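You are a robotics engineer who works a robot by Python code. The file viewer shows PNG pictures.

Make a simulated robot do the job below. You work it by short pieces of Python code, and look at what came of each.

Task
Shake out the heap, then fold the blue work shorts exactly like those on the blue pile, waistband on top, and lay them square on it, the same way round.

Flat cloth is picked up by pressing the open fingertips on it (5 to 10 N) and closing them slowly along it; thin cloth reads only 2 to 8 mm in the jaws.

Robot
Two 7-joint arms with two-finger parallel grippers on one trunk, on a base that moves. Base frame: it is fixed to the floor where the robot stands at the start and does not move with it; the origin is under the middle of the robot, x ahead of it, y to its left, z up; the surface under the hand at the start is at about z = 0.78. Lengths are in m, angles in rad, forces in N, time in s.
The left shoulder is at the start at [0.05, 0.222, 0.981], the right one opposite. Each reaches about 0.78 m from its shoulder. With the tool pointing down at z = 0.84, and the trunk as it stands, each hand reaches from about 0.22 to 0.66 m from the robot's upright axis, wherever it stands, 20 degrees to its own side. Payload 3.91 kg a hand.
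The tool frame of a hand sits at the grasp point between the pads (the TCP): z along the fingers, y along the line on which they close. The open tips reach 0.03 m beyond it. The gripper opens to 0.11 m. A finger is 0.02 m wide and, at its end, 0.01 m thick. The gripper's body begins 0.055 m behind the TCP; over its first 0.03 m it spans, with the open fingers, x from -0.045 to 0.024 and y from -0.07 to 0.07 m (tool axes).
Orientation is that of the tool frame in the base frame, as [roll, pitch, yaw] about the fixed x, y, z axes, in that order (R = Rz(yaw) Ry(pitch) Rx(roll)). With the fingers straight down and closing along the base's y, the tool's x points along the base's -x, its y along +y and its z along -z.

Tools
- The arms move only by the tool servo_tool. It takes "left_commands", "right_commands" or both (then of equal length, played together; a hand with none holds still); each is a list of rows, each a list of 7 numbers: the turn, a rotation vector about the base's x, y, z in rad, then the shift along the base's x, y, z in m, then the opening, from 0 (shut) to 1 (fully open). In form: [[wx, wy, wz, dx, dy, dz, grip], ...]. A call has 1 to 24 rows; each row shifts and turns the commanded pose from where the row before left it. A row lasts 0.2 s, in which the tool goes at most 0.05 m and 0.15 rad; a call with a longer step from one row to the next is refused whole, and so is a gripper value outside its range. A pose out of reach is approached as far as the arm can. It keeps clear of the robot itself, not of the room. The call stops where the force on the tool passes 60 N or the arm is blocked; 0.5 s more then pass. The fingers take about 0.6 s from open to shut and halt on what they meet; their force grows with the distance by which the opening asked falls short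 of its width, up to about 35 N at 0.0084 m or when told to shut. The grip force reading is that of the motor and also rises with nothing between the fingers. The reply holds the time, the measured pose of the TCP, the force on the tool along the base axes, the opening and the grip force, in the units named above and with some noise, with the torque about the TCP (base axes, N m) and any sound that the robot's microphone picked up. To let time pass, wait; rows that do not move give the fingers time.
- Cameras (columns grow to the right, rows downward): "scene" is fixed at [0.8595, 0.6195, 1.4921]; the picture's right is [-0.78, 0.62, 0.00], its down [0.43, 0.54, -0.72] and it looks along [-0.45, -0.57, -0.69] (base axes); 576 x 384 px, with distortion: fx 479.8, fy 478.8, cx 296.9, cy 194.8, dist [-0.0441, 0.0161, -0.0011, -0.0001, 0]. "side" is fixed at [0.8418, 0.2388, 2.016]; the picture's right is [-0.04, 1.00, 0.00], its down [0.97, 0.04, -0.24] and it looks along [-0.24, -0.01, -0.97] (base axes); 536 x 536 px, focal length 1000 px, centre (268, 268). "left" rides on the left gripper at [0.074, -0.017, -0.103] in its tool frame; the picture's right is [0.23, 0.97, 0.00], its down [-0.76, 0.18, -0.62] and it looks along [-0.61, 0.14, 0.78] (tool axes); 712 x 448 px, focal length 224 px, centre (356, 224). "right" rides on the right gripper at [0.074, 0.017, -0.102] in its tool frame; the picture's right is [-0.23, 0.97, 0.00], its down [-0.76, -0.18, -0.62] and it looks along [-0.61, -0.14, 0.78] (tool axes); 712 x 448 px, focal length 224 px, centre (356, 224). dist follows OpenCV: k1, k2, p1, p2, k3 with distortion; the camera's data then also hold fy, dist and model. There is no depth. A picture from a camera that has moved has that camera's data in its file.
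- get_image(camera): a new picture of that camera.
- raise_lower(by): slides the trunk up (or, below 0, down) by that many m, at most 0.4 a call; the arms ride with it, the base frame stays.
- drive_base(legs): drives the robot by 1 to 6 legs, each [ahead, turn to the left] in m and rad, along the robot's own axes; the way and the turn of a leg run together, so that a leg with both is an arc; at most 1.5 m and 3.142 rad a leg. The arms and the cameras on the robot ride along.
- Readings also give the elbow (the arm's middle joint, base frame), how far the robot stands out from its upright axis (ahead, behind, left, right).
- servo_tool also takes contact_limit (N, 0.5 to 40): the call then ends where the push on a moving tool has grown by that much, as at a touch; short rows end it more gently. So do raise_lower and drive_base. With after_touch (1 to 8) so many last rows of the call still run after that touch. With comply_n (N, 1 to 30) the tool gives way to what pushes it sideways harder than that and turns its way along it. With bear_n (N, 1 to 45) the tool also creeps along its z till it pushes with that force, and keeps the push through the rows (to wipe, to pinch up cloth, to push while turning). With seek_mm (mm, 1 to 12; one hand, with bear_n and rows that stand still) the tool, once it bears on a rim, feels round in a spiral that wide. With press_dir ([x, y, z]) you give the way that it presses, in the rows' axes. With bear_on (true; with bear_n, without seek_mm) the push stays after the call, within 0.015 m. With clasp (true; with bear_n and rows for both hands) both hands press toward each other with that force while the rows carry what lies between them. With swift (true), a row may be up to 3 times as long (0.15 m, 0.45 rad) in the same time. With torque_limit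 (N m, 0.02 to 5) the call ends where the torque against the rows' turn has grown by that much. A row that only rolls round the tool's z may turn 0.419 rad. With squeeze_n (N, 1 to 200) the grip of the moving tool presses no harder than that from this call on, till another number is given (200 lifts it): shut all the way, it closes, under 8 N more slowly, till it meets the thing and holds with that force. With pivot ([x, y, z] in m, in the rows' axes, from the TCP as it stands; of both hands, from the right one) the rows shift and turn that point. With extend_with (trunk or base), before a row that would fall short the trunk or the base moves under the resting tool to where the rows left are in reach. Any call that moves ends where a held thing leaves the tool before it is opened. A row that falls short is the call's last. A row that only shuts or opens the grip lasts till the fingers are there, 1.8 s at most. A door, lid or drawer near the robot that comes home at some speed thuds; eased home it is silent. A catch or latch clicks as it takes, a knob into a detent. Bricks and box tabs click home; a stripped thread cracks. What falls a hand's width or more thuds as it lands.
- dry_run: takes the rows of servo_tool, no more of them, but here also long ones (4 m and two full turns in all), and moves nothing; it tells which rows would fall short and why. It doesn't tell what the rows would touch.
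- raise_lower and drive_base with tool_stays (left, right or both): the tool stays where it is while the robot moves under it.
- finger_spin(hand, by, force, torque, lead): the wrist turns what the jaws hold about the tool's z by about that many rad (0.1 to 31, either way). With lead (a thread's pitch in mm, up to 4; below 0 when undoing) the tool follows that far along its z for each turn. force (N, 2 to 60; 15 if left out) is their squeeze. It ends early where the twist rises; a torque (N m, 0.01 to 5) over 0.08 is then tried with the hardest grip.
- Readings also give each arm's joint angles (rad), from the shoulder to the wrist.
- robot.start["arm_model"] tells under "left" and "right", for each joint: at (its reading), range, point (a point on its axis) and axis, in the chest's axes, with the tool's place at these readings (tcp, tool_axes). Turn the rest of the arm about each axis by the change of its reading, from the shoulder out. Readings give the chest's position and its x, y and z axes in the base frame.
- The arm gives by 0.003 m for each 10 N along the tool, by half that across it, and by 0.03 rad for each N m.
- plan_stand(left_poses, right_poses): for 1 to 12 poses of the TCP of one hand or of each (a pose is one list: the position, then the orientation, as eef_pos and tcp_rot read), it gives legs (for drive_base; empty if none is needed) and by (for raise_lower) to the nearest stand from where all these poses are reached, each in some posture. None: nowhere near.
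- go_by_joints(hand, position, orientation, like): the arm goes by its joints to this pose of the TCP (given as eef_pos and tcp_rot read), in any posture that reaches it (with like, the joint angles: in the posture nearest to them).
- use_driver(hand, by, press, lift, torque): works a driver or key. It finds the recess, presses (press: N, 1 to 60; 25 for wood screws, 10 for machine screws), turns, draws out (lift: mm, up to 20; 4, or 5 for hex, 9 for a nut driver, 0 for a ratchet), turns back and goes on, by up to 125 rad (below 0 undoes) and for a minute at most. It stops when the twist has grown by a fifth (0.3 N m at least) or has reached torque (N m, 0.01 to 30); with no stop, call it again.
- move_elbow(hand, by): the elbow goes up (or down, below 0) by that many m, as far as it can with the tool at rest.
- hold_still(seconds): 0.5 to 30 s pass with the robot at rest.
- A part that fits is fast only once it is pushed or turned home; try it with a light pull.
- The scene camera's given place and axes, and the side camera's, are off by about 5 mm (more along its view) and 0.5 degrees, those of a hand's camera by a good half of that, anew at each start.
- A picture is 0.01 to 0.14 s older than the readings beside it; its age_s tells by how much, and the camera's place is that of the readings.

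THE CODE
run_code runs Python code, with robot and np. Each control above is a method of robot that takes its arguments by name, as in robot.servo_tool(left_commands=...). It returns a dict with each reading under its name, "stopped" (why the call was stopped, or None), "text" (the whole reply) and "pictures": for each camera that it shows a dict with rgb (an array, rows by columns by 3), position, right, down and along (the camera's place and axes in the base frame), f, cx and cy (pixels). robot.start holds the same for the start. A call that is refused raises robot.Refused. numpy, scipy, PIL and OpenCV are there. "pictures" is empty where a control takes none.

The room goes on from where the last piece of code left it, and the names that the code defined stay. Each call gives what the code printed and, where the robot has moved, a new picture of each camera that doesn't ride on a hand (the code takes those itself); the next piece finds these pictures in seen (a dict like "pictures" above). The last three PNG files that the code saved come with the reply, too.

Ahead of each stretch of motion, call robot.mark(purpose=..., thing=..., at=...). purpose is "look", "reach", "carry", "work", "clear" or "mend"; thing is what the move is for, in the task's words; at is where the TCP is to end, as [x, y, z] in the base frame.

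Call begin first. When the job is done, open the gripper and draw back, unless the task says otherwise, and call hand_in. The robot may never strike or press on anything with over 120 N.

Request:
begin()

```text
The code runs in /workdir/runs/start0.
time_s: 0.0
left_eef_pos: [0.3772, 0.3256, 1.0552]
left_tcp_rot: [-3.138, -0.002, -3.142]
left_force: [0.0, 0.0, 0.0]
left_moment: [0.0, 0.0, 0.0]
left_gripper_width: 0.1101
left_grip_force: 0.1
left_joint angles: [-0.248, 2.316, 0.611, 1.614, 2.318, -1.752, 0.442]
left_elbow: [0.117, 0.433, 1.18]
right_eef_pos: [0.4031, 0.019, 1.1107]
right_tcp_rot: [-3.142, 0.0, 3.142]
right_force: [0.0, 0.0, 0.0]
right_moment: [0.0, 0.0, 0.0]
right_gripper_width: 0.1101
right_grip_force: 0.0
right_joint angles: [2.628, -0.091, -2.218, 0.991, -0.356, 1.747, -2.33]
right_elbow: [0.205, -0.18, 1.232]
trunk travel left (down, up): [-0.223, 0.26]
robot x, y, heading: [-0.0031, 0.0014, 0.0]
stands out: [0.45, 0.29, 0.51, 0.29]
chest position: [-0.0, -0.0, 0.9805]
chest axes: [[1.0, 0.0, 0.0], [0.0, 1.0, 0.0], [0.0, 0.0, 1.0]]
at 0 s; pictures: scene, side
```

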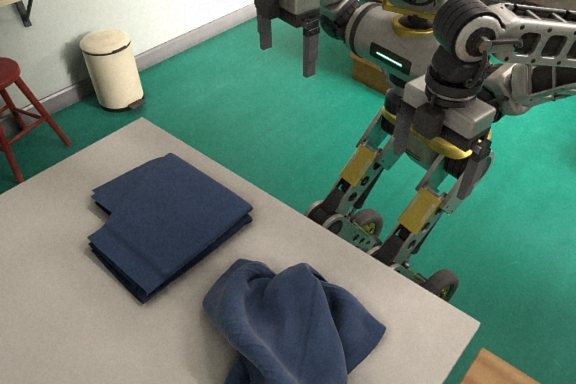

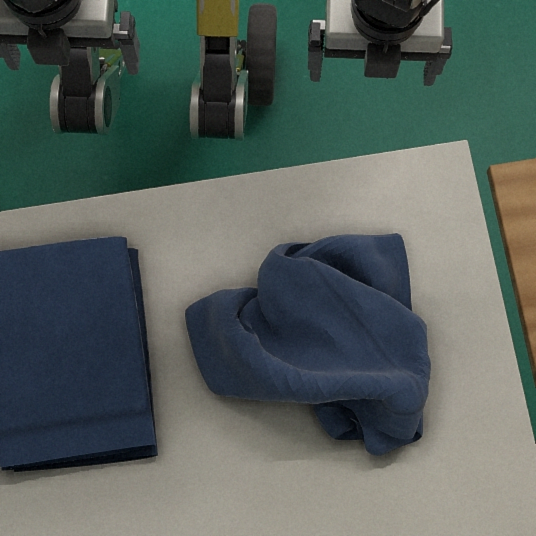

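```python
import cv2, json
from PIL import Image
print(robot.start.keys())
print(robot.start['text'])
P={}
for c in ['scene','side','left','right']:
    r=robot.get_image(camera=c)
    p=r['pictures'][c]; P[c]=p
    print(c,{k:(v if k!='rgb' else v.shape) for k,v in p.items()})
def save(name,rgb,s=2,crop=None,gamma=1.0):
    a=rgb
    if crop: a=a[crop[1]:crop[3],crop[0]:crop[2]]
    a=(255*(a/255.)**gamma).astype(np.uint8)
    a=cv2.resize(a,None,fx=s,fy=s,interpolation=cv2.INTER_CUBIC)
    Image.fromarray(a).save(name)
save('scene.png',P['scene']['rgb'],4,(60,100,420,384),0.7)
save('left.png',P['left']['rgb'],2,None,0.7)
save('right.png',P['right']['rgb'],2,None,0.7)
print(json.dumps(robot.start['arm_model'],default=str))
```

```text
dict_keys(['stopped', 'text', 'time_s', 'left_eef_pos', 'left_tcp_rot', 'left_force', 'left_moment', 'left_gripper_width', 'left_grip_force', 'left_joint angles', 'left_elbow', 'right_eef_pos', 'right_tcp_rot', 'right_force', 'right_moment', 'right_gripper_width', 'right_grip_force', 'right_joint angles', 'right_elbow', 'trunk travel left (down, up)', 'robot x, y, heading', 'stands out', 'chest position', 'chest axes', 'pictures', 'arm_model'])
time_s: 0.0
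left_eef_pos: [0.3772, 0.3256, 1.0552]
left_tcp_rot: [-3.138, -0.002, -3.142]
left_force: [0.0, 0.0, 0.0]
left_moment: [0.0, 0.0, 0.0]
left_gripper_width: 0.1101
left_grip_force: 0.1
left_joint angles: [-0.248, 2.316, 0.611, 1.614, 2.318, -1.752, 0.442]
left_elbow: [0.117, 0.433, 1.18]
right_eef_pos: [0.4031, 0.019, 1.1107]
right_tcp_rot: [-3.142, 0.0, 3.142]
right_force: [0.0, 0.0, 0.0]
right_moment: [0.0, 0.0, 0.0]
right_gripper_width: 0.1101
right_grip_force: 0.0
right_joint angles: [2.628, -0.091, -2.218, 0.991, -0.356, 1.747, -2.33]
right_elbow: [0.205, -0.18, 1.232]
trunk travel left (down, up): [-0.223, 0.26]
robot x, y, heading: [-0.0031, 0.0014, 0.0]
stands out: [0.45, 0.29, 0.51, 0.29]
chest position: [-0.0, -0.0, 0.9805]
chest axes: [[1.0, 0.0, 0.0], [0.0, 1.0, 0.0], [0.0, 0.0, 1.0]]
scene {'position': array([0.8595, 0.6195, 1.4921]), 'right': array([-0.7831,  0.622 ,  0.    ]), 'down': array([ 0.4303,  0.5417, -0.7221]), 'along': array([-0.4491, -0.5654, -0.6918]), 'f': 479.8, 'cx': 296.9, 'cy': 194.8, 'fy': 478.8, 'dist': array([-0.0441,  0.0161, -0.0011, -0.0001,  0.    ]), 'model': 'radial', 'age_s': 0.089, 'rgb': (384, 576, 3)}
side {'position': array([0.8418, 0.2388, 2.016 ]), 'right': array([-0.0385,  0.9993,  0.    ]), 'down': array([ 0.9688,  0.0373, -0.245 ]), 'along': array([-0.2449, -0.0094, -0.9695]), 'f': 1000.2, 'cx': 268.0, 'cy': 268.0, 'age_s': 0.092, 'rgb': (536, 536, 3)}
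left {'position': array([0.3036, 0.3096, 1.1581]), 'right': array([-0.2265,  0.974 , -0.0019]), 'down': array([0.763 , 0.1787, 0.6212]), 'along': array([ 0.6054,  0.1393, -0.7837]), 'f': 224.4, 'cx': 356.0, 'cy': 224.0, 'age_s': 0.08, 'rgb': (448, 712, 3)}
right {'position': array([0.3298, 0.0363, 1.2129]), 'right': array([0.2272, 0.9739, 0.0013]), 'down': array([ 0.7616, -0.1785,  0.623 ]), 'along': array([ 0.6069, -0.1406, -0.7822]), 'f': 224.4, 'cx': 356.0, 'cy': 224.0, 'age_s': 0.075, 'rgb': (448, 712, 3)}
{"left": {"at": [-0.24784, 2.3157, 0.61139, 1.61495, 2.31815, -1.75161, 0.44244], "range": [[-1.15192, 2.96706], [-0.40143, 2.56563], [-2.56563, 2.56563], [0.03491, 2.51327], [-2.86234, 2.86234], [-2.00713, 2.00713], [-3.00197, 3.00197]], "point": [[0.05, 0.1578, 0.0], [0.05, 0.2222, 0.0], [0.0648, 0.2879, 0.0587], [0.1174, 0.4332, 0.1997], [0.2035, 0.4088, 0.2296], [0.3776, 0.3263, 0.2646], [0.3775, 0.3261, 0.2096]], "axis": [[0.0, -1.0, 0.0], [0.9694, 0.0, -0.2453], [-0.1663, -0.7352, -0.6572], [0.4088, 0.555, -0.7244], [-0.8891, 0.4212, -0.1791], [-0.4288, -0.9034, 0.0041], [0.0023, 0.0034, 1.0]], "slides": [false, false, false, false, false, false, false], "tcp": [0.3772, 0.3256, 0.0746], "tool_axes": [[-1.0, 0.0007, 0.0023], [0.0007, 1.0, -0.0034], [-0.0023, -0.0034, -1.0]]}, "right": {"at": [2.62881, -0.09006, -2.21762, 0.99135, -0.35675, 1.74725, -2.32984], "range": [[-1.15192, 2.96706], [-0.40143, 2.56563], [-2.56563, 2.56563], [0.03491, 2.51327], [-2.86234, 2.86234], [-2.00713, 2.00713], [-3.00197, 3.00197]], "point": [[0.05, -0.1578, 0.0], [0.05, -0.2222, 0.0], [0.0936, -0.2142, 0.0775], [0.2052, -0.1796, 0.2511], [0.2704, -0.1209, 0.2857], [0.4031, 0.019, 0.3201], [0.4031, 0.019, 0.2651]], "axis": [[0.0, -1.0, 0.0], [0.8714, 0.0, -0.4906], [0.4886, 0.09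, 0.8679], [-0.722, 0.6002, 0.3442], [0.6775, 0.7143, 0.1755], [-0.7256, 0.6881, 0.0005], [-0.0003, 0.0004, -1.0]], "slides": [false, false, false, false, false, false, false], "tcp": [0.4031, 0.019, 0.1301], "tool_axes": [[-1.0, -0.0002, 0.0003], [-0.0002, 1.0, 0.0004], [-0.0003, 0.0004, -1.0]]}}
at 0 s; pictures: scene.png, left.png, right.png
```

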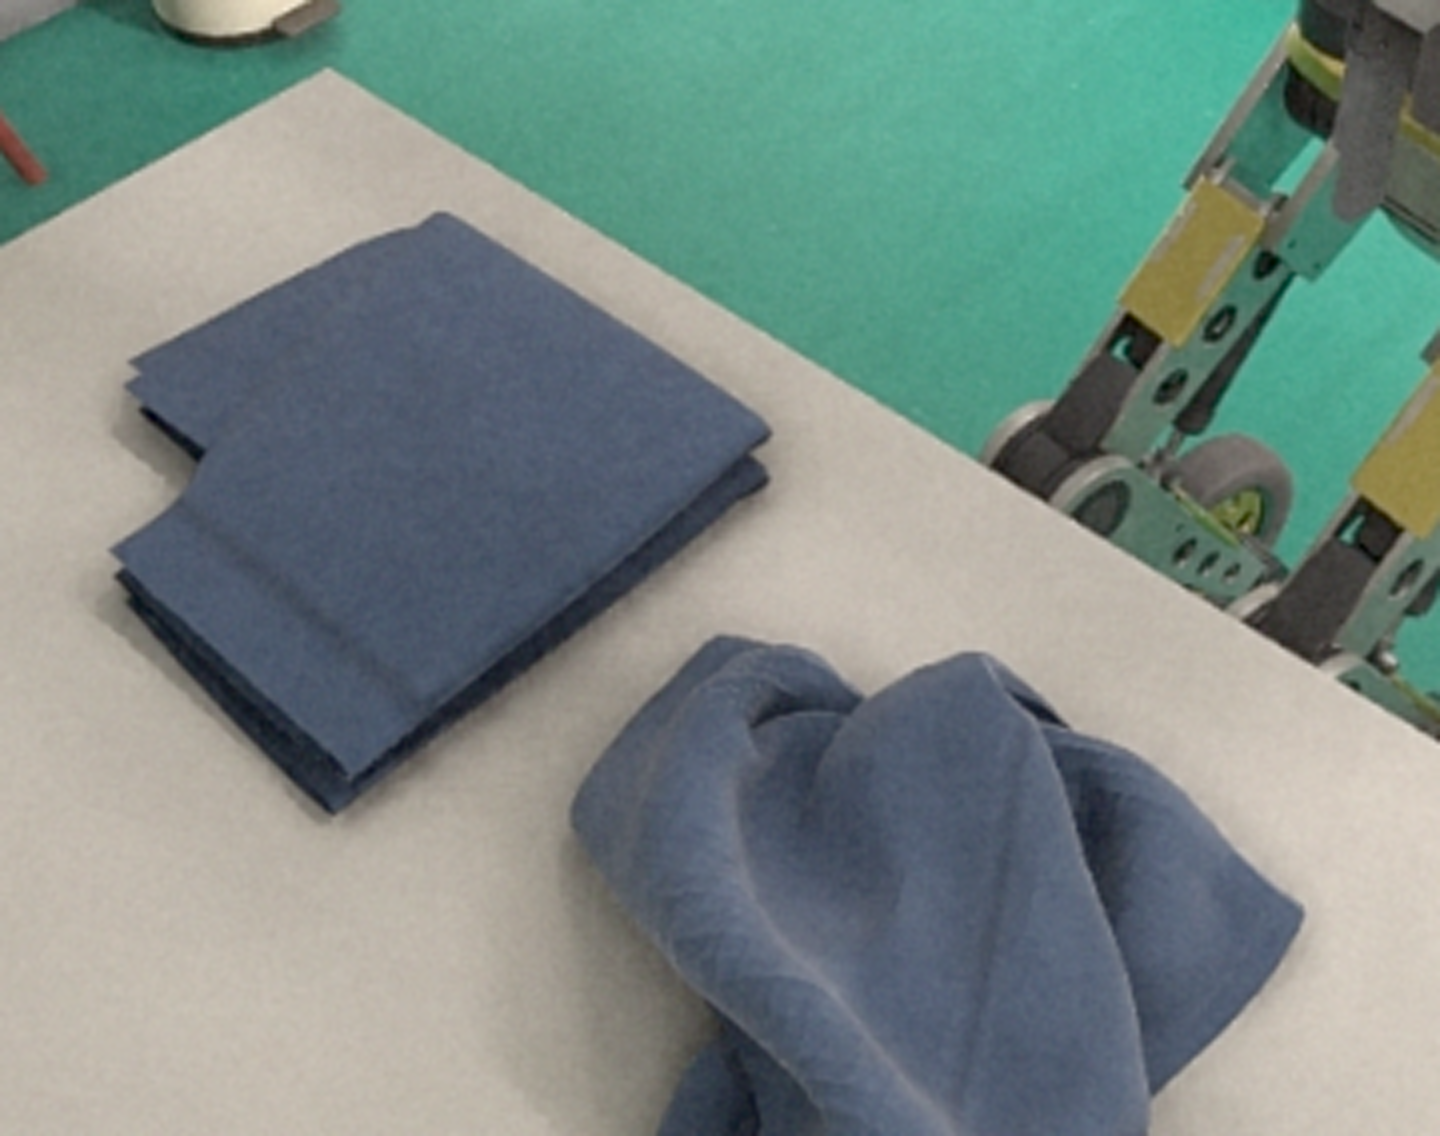

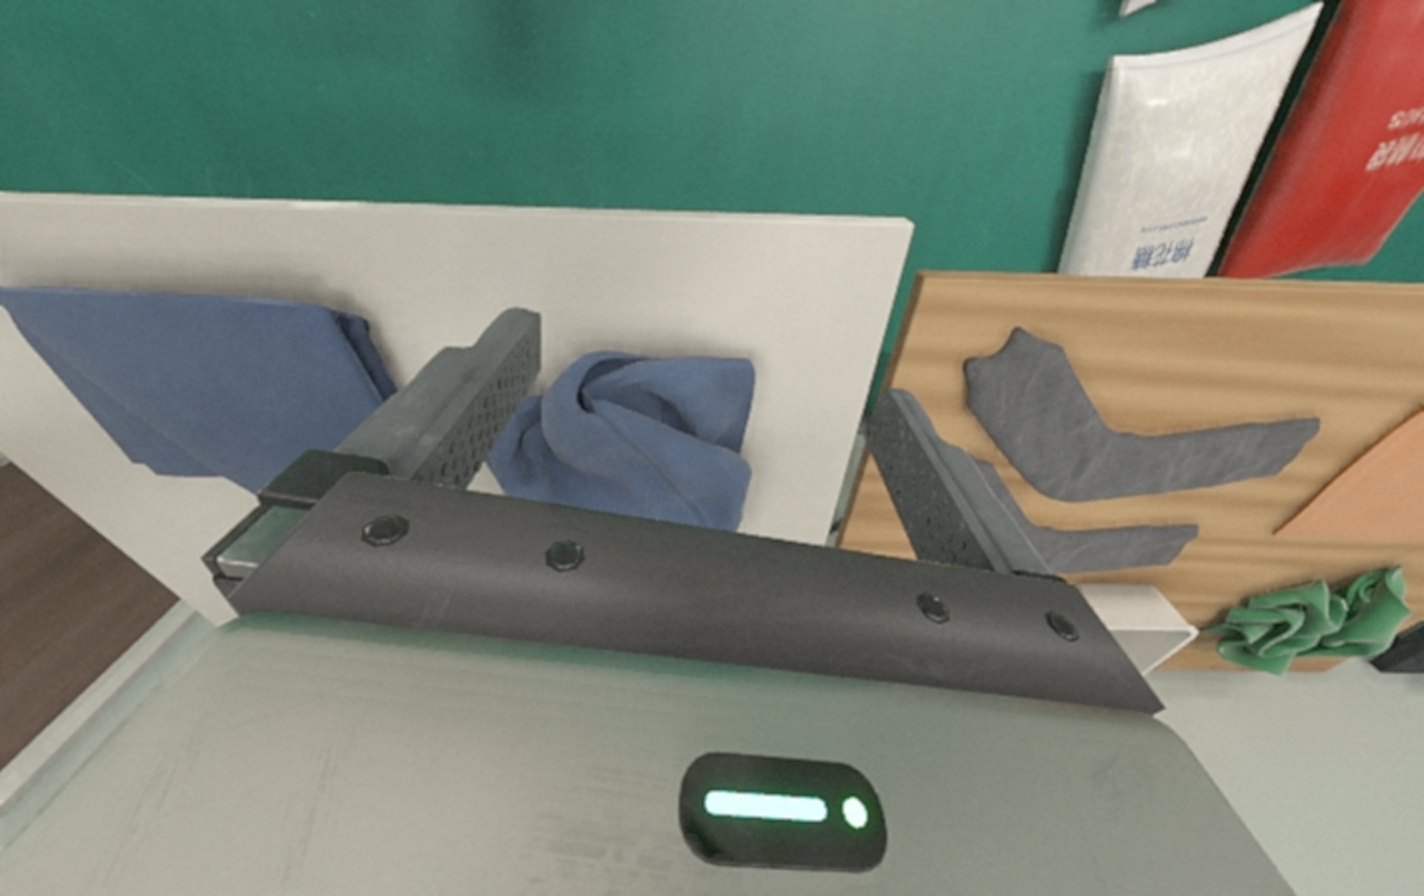

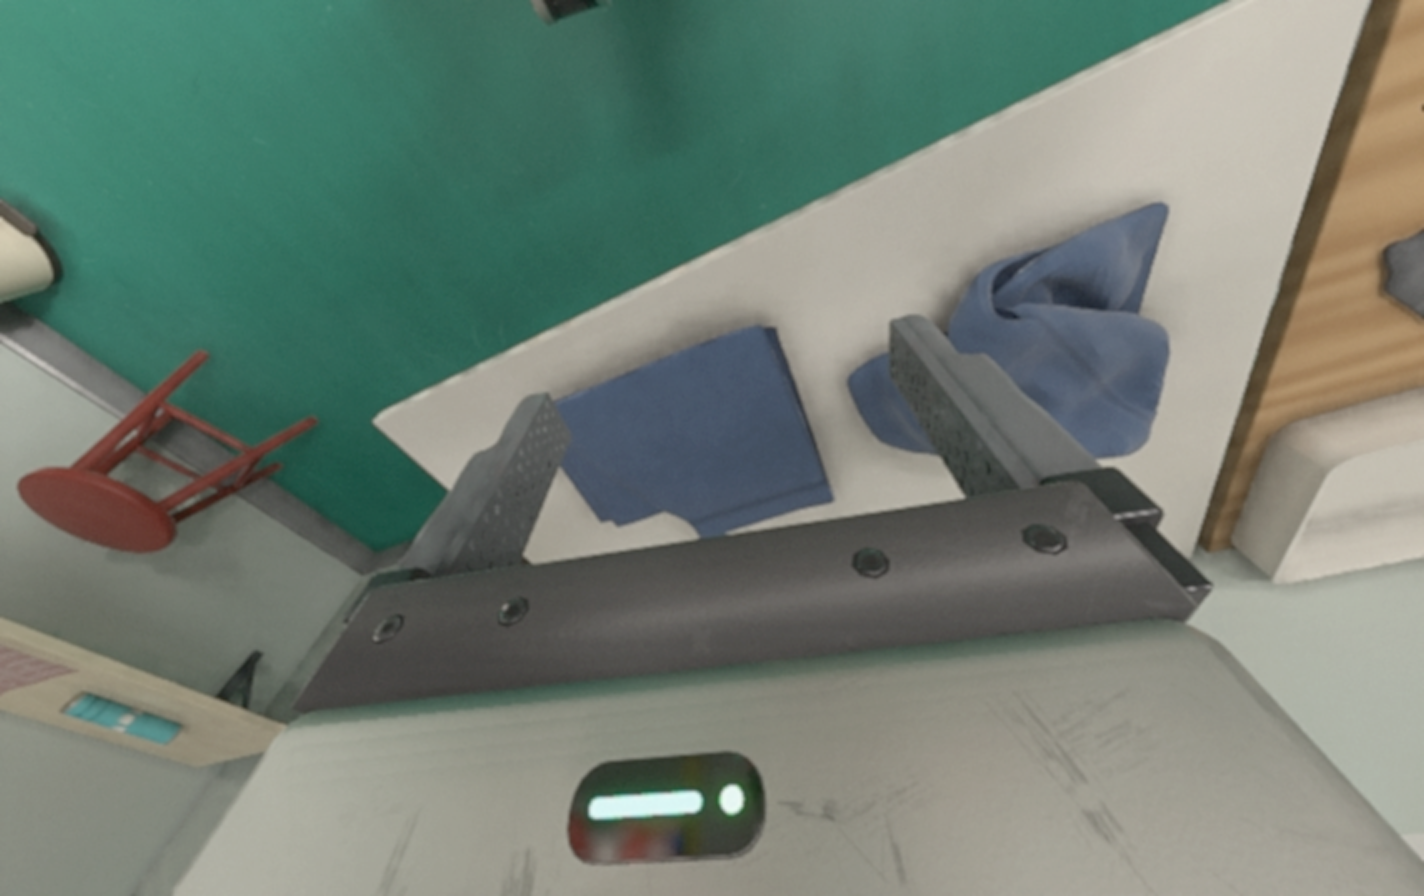

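```python
from scipy.spatial.transform import Rotation as Rot
def K_(p): return np.array([[p['f'],0,p['cx']],[0,p.get('fy',p['f']),p['cy']],[0,0,1.]])
def proj(p,X):
    X=np.asarray(X,float); d=X-p['position']
    x=d@p['right']; y=d@p['down']; z=d@p['along']
    x=x/z;y=y/z
    if 'dist' in p:
        k1,k2,p1,p2,k3=p['dist']; r2=x*x+y*y; rad=1+k1*r2+k2*r2**2+k3*r2**3
        x,y=x*rad+2*p1*x*y+p2*(r2+2*x*x), y*rad+p1*(r2+2*y*y)+2*p2*x*y
    u=p['f']*x+p['cx']; v=p.get('fy',p['f'])*y+p['cy']
    u=np.where(z>0,u,-1e4)
    return np.stack([u,v],-1)
def ray(p,u,v):
    if 'dist' in p:
        x,y=cv2.undistortPoints(np.array([[[u,v]]],float),K_(p),np.array(p['dist']))[0,0]
    else: x,y=(u-p['cx'])/p['f'],(v-p['cy'])/p['f']
    d=x*p['right']+y*p['down']+p['along']; return d/np.linalg.norm(d)
def bp(p,u,v,z=0.78):
    d=ray(p,u,v); return p['position']+d*(z-p['position'][2])/d[2]
def tri(*obs):
    A=np.zeros((3,3));b=np.zeros(3)
    for p,u,v in obs:
        d=ray(p,u,v); M=np.eye(3)-np.outer(d,d); A+=M; b+=M@p['position']
    X=np.linalg.solve(A,b)
    return X,[round(float(np.linalg.norm(np.cross(X-p['position'],ray(p,u,v)))),4) for p,u,v in obs]
def ortho(p,z=0.78,xr=(0.3,1.2),yr=(-0.5,0.7),s=1000,gamma=0.7,grid=0.1):
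    # picture: right = +y, down = +x (like side cam)
    xs=np.arange(xr[0],xr[1],1/s); ys=np.arange(yr[0],yr[1],1/s)
    X,Y=np.meshgrid(xs,ys,indexing='ij')
    uv=proj(p,np.stack([X,Y,np.full_like(X,z)],-1)).astype(np.float32)
    im=cv2.remap(p['rgb'],uv[...,0],uv[...,1],cv2.INTER_CUBIC)
    im=(255*(im/255.)**gamma).astype(np.uint8)
    if grid:
        for x in np.arange(np.ceil(xr[0]/grid)*grid,xr[1],grid):
            for y in np.arange(np.ceil(yr[0]/grid)*grid,yr[1],grid):
                cv2.drawMarker(im,(int(round((y-yr[0])*s)),int(round((x-xr[0])*s))),(255,255,0),cv2.MARKER_CROSS,7,1)
            cv2.putText(im,'%.2f'%x,(2,int((x-xr[0])*s)+4),cv2.FONT_HERSHEY_SIMPLEX,0.45,(255,60,60),1)
        for y in np.arange(np.ceil(yr[0]/grid)*grid,yr[1],grid):
            cv2.putText(im,'%.2f'%y,(int((y-yr[0])*s)-16,14),cv2.FONT_HERSHEY_SIMPLEX,0.45,(255,60,60),1)
    return im
def sv(n,a): Image.fromarray(a).save(n)
def avg(c,n=6):
    ps=[robot.get_image(camera=c)['pictures'][c] for i in range(n)]
    p=dict(ps[-1]); p['rgb']=np.mean([q['rgb'] for q in ps],0).round().astype(np.uint8); return p
P0={c:avg(c,8) for c in ['scene','side','left','right']}
sv('o_scene.png',ortho(P0['scene']))
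sv('o_right.png',ortho(P0['right']))
save('side.png',P0['side']['rgb'],3,(0,130,536,536),0.6)
print(tri((P0['side'],467,140),(P0['scene'],480,322)))
print(bp(P0['scene'],142,117),bp(P0['right'],374/2,421/2))
print(bp(P0['side'],467,140),bp(P0['scene'],480,322),bp(P0['left'],913/2,223/2))
```

```text
(array([0.35242796, 0.47808868, 0.78971753]), [0.0032, 0.0032])
[ 0.53046626 -0.44204142  0.78      ] [ 0.53551193 -0.41910611  0.78      ]
[0.34570957 0.48207155 0.78      ] [0.34868042 0.47455384 0.78      ] [0.3454951  0.47723902 0.78      ]
at 0 s; pictures: o_scene.png, o_right.png, side.png
```

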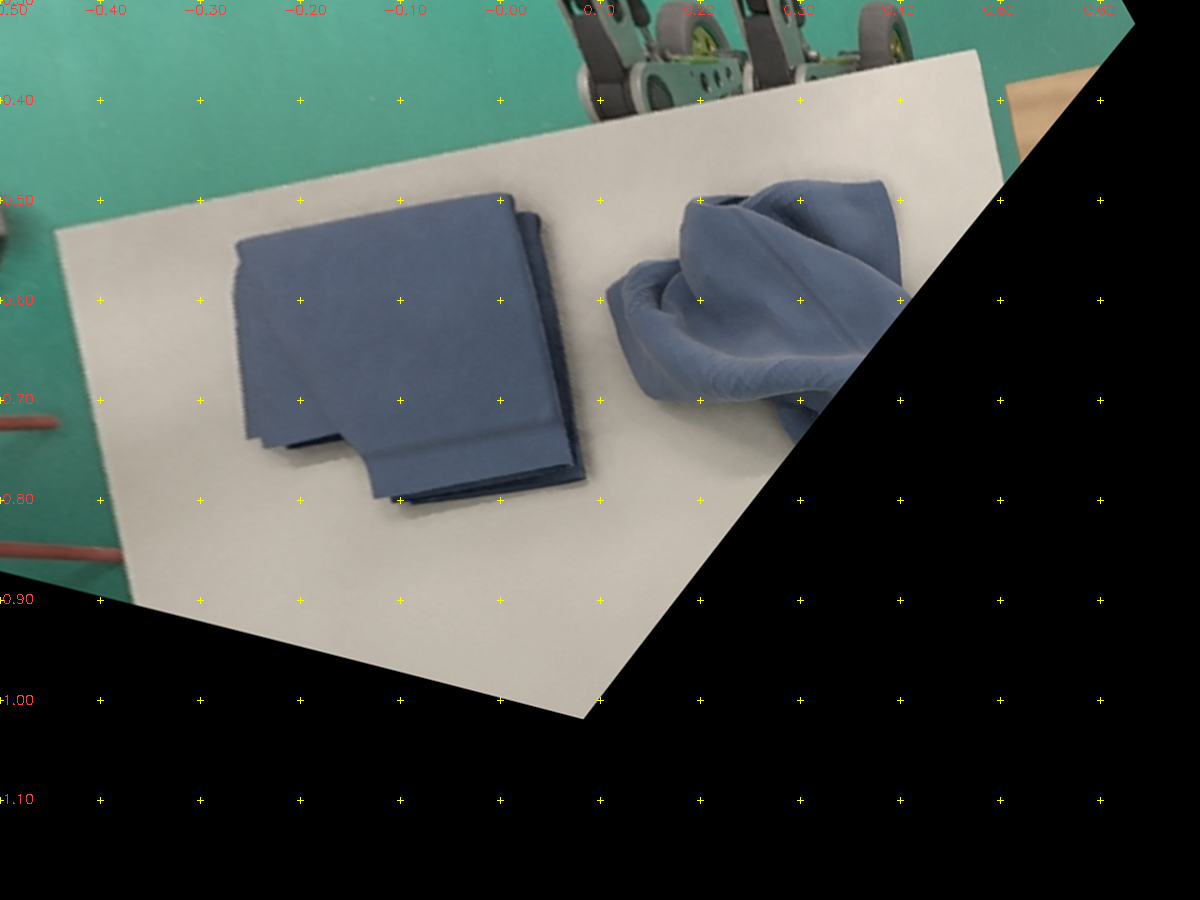

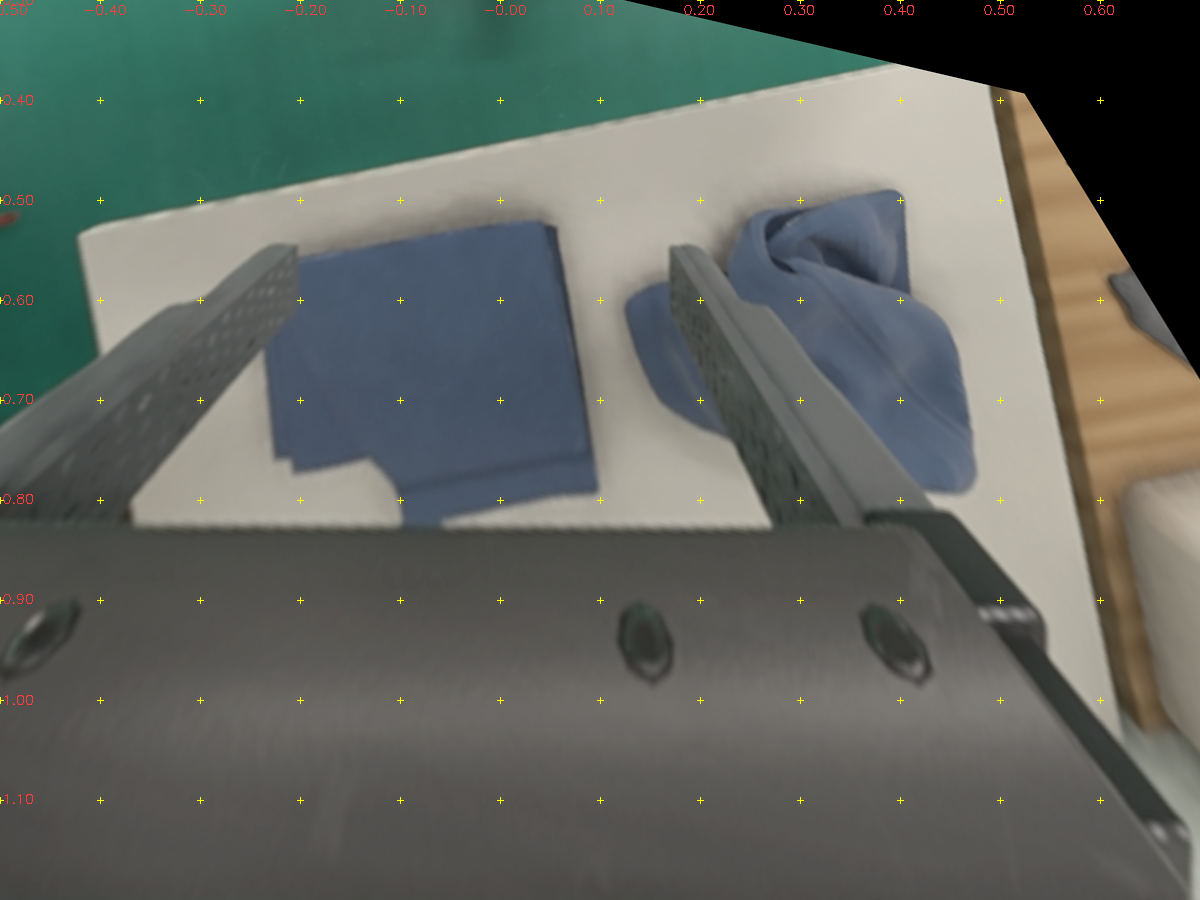

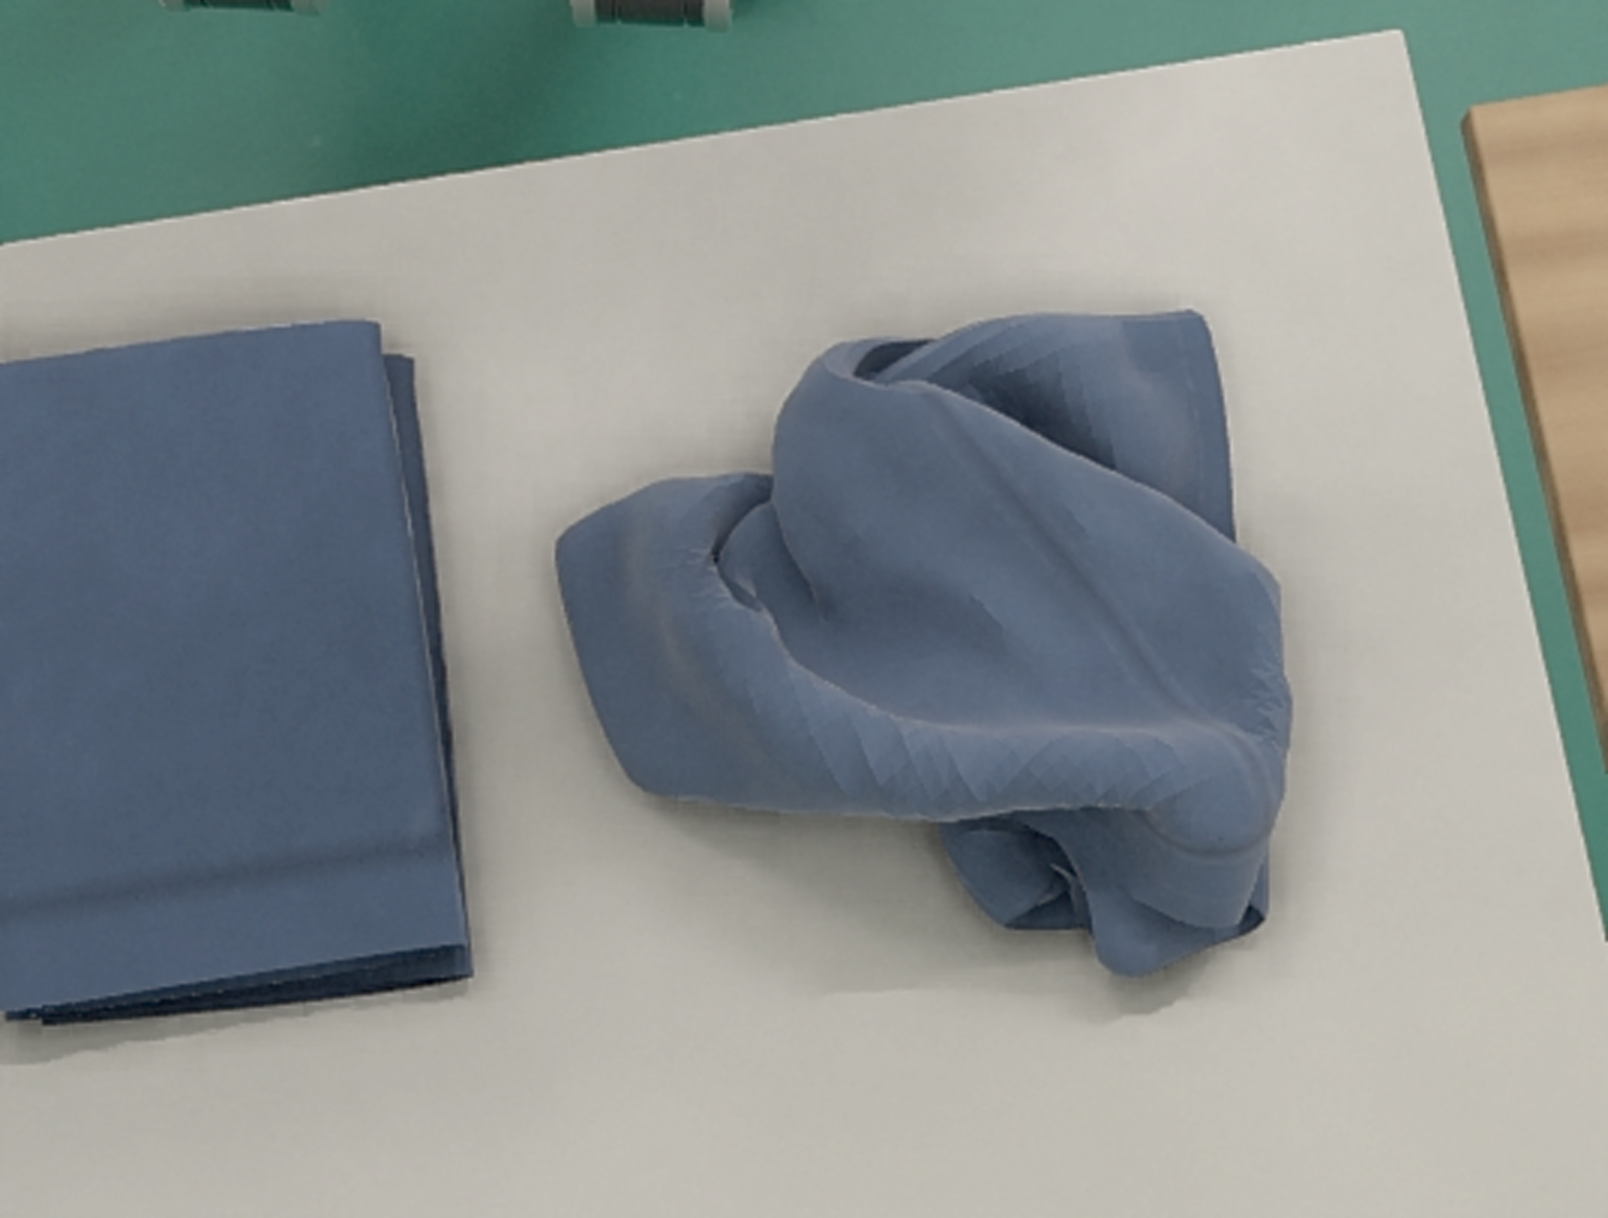

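```python
P0={c:avg(c,24) for c in ['scene','side','left','right']}
def enh(rgb,crop,s,lo=20,hi=110):
    a=rgb[crop[1]:crop[3],crop[0]:crop[2]].astype(float).mean(2)
    a=cv2.resize(a,None,fx=s,fy=s,interpolation=cv2.INTER_CUBIC)
    return (np.clip((a-lo)/(hi-lo),0,1)*255).astype(np.uint8)
sv('a.png',enh(P0['scene']['rgb'],(75,140,270,315),7,5,90))
sv('b.png',enh(P0['left']['rgb'],(0,130,220,260),6,40,110))
sv('c.png',enh(P0['side']['rgb'],(170,220,450,470),5,15,100))
```

```text
at 0 s; pictures: a.png, b.png, c.png
```

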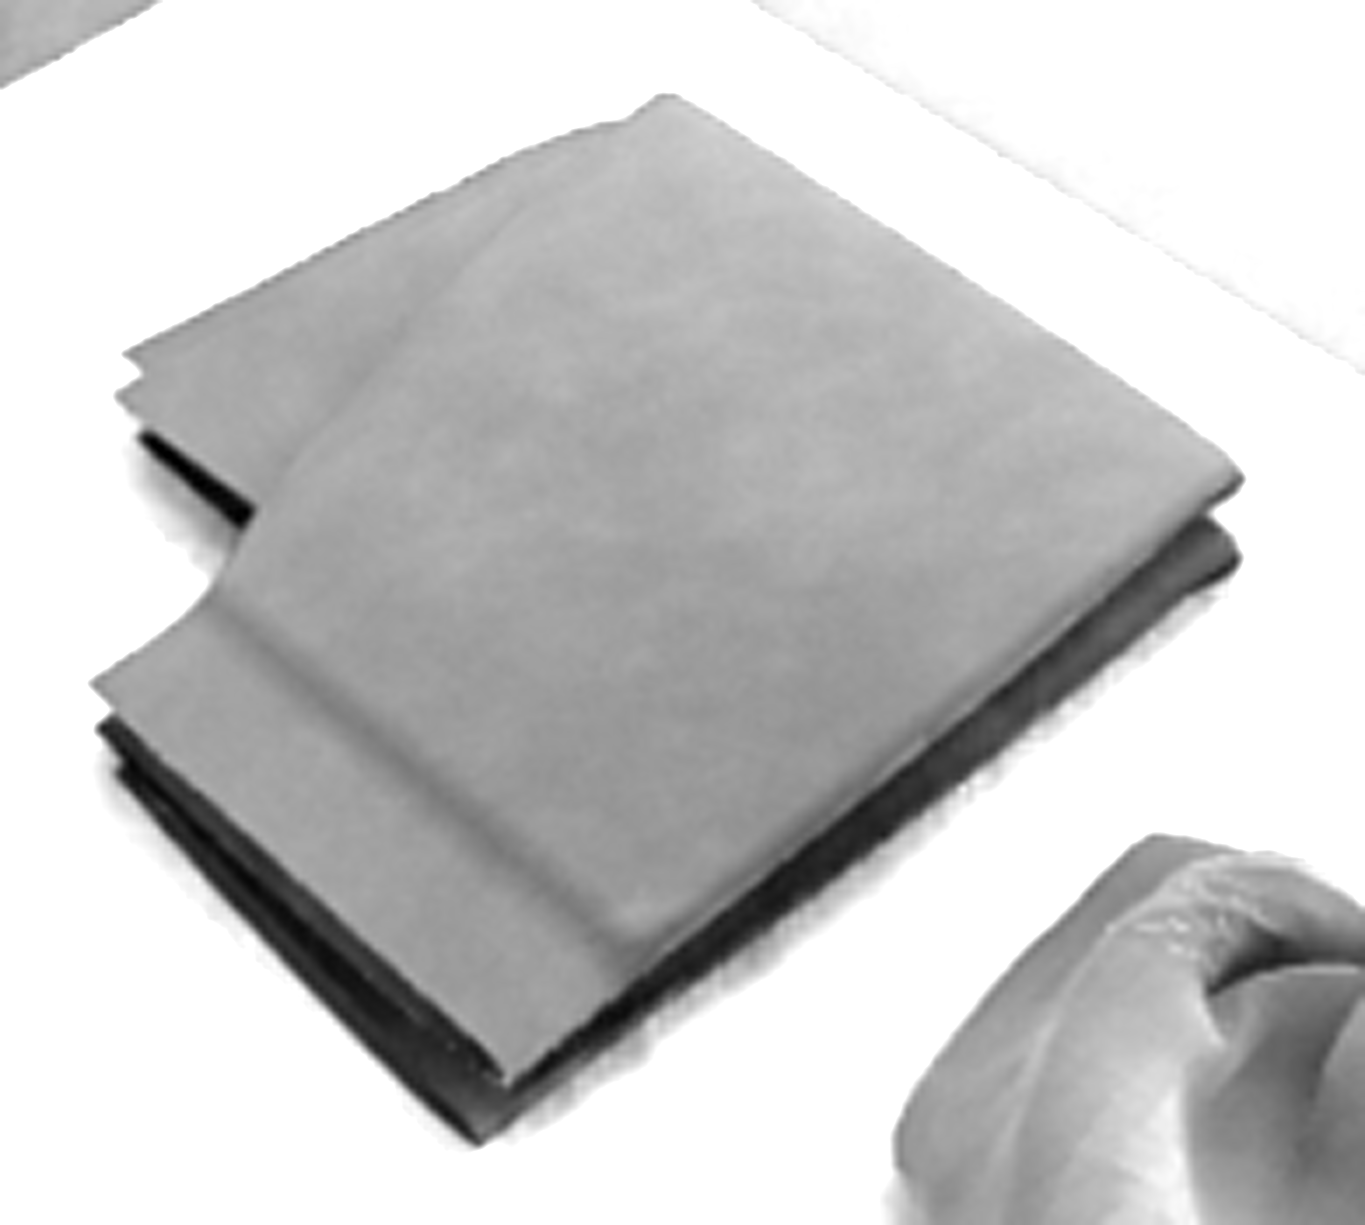

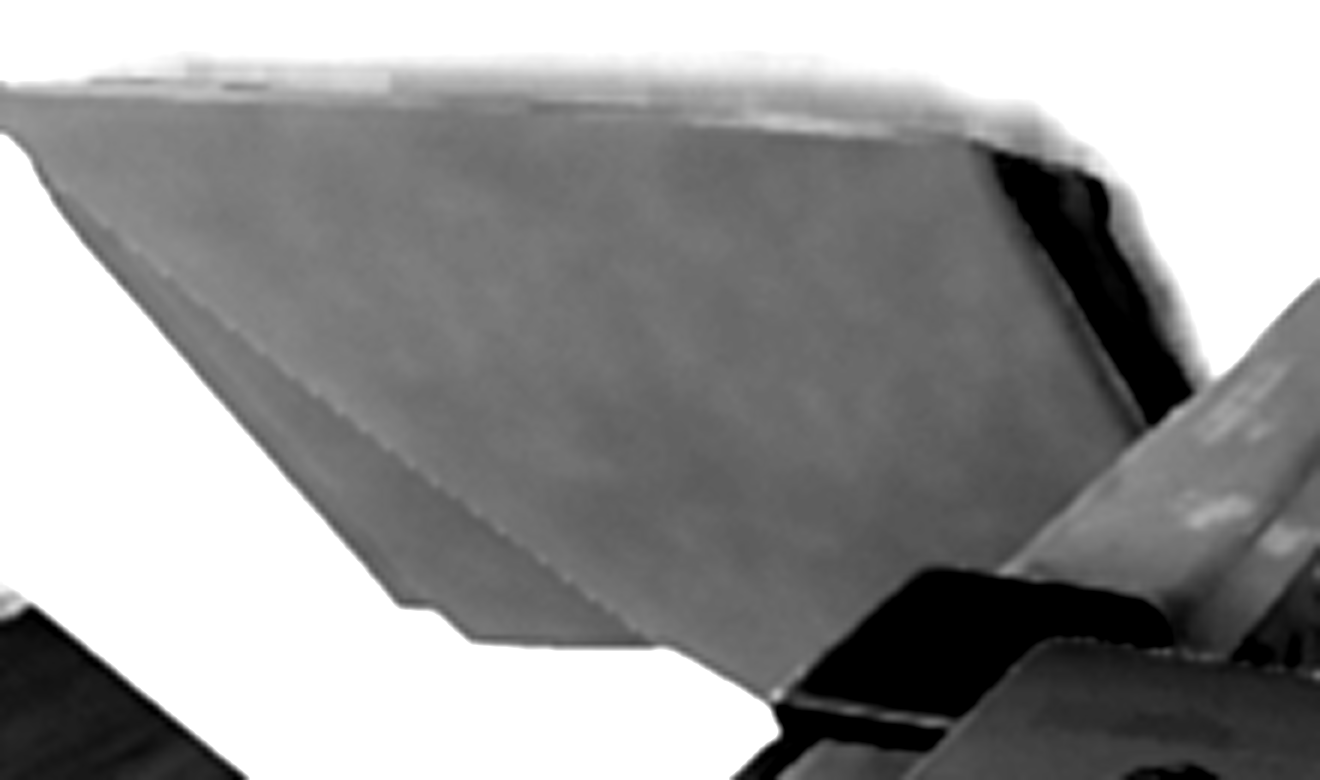

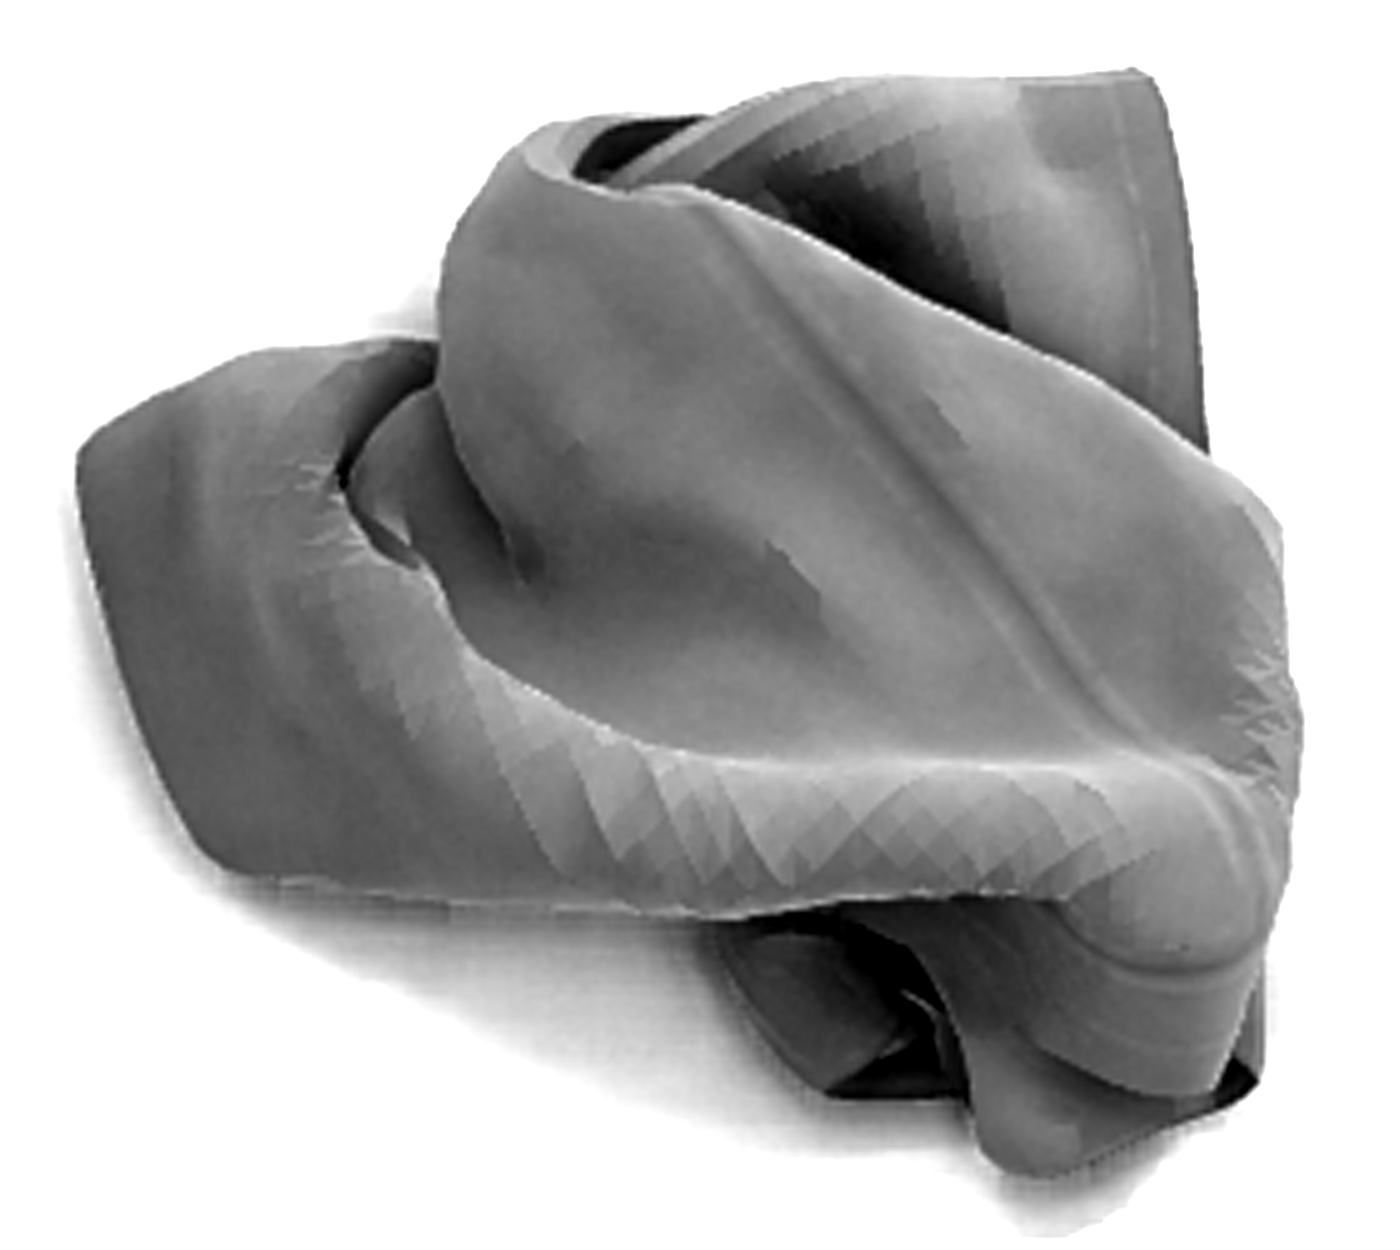

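```python
save('a.png',P0['scene']['rgb'],4,(250,0,576,384),0.7)
S,D,L,Rr=P0['scene'],P0['side'],P0['left'],P0['right']
def aty(p,u,v,y=0):
    d=ray(p,u,v); return p['position']+d*(y-p['position'][1])/d[1]
np.set_printoptions(precision=3,suppress=True)
print('chest slot',aty(S,388,57),'pelvis',aty(S,405,130),aty(S,410,150))
print('wood corner',tri((D,490,167),(S,483,347),(L,918/2,272/2)))
print('far right corner',bp(L,220/2,625/2),'far left',bp(Rr,1195/2,555/2))
# pile corners
print('near-left top',tri((D,126,237),(S,75+1243/7,140+478/7),(Rr,762/2,326/2)))
print('far-left top',tri((D,155,445),(S,75+507/7,140+1082/7),(Rr,832/2,498/2)))
print('far-left low',tri((D,157,455),(S,75+480/7,140+1145/7)))
print('near-left low',tri((D,138,249),(S,75+1240/7,140+560/7),(Rr,775/2,329/2)))
print('far-right top',tri((D,2,468),(S,75+90/7,140+683/7)))
print('heap hem corner',tri((D,399,234),(S,60+1303/4,100+912/4),(L,752/2,362/2),(Rr,1165/2,205/2)))
print('heap left corner',tri((D,186,311),(S,60+720/4,100+636/4),(Rr,848/2,382/2)))
print('heap left corner2',tri((D,213,393),(S,60+572/4,100+815/4)))
print('heap top',tri((D,310,258),(S,60+985/4,100+660/4)))
sv('b.png',ortho(L,xr=(0.2,1.3),yr=(-0.5,1.0),s=900))
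```

```text
chest slot [0.117 0.    0.996] pelvis [0.009 0.    0.754] [-0.031  0.     0.668]
wood corner (array([0.38 , 0.507, 0.773]), [0.0058, 0.0023, 0.0039])
far right corner [ 1.117 -0.295  0.78 ] far left [1.037 0.629 0.78 ]
near-left top (array([0.509, 0.045, 0.815]), [0.0052, 0.005, 0.0017])
far-left top (array([0.763, 0.096, 0.805]), [0.0059, 0.0053, 0.0024])
far-left low (array([0.775, 0.103, 0.802]), [0.0047, 0.0047])
near-left low (array([0.52 , 0.058, 0.8  ]), [0.0062, 0.0047, 0.0025])
far-right top (array([ 0.798, -0.074,  0.827]), [0.0037, 0.0037])
heap hem corner (array([0.485, 0.388, 0.793]), [0.0046, 0.0036, 0.0037, 0.0036])
heap left corner (array([0.596, 0.124, 0.8  ]), [0.0042, 0.0024, 0.0023])
heap left corner2 (array([0.698, 0.166, 0.802]), [0.0035, 0.0035])
heap top (array([0.556, 0.273, 0.905]), [0.0084, 0.0084])
at 0 s; pictures: a.png, b.png
```

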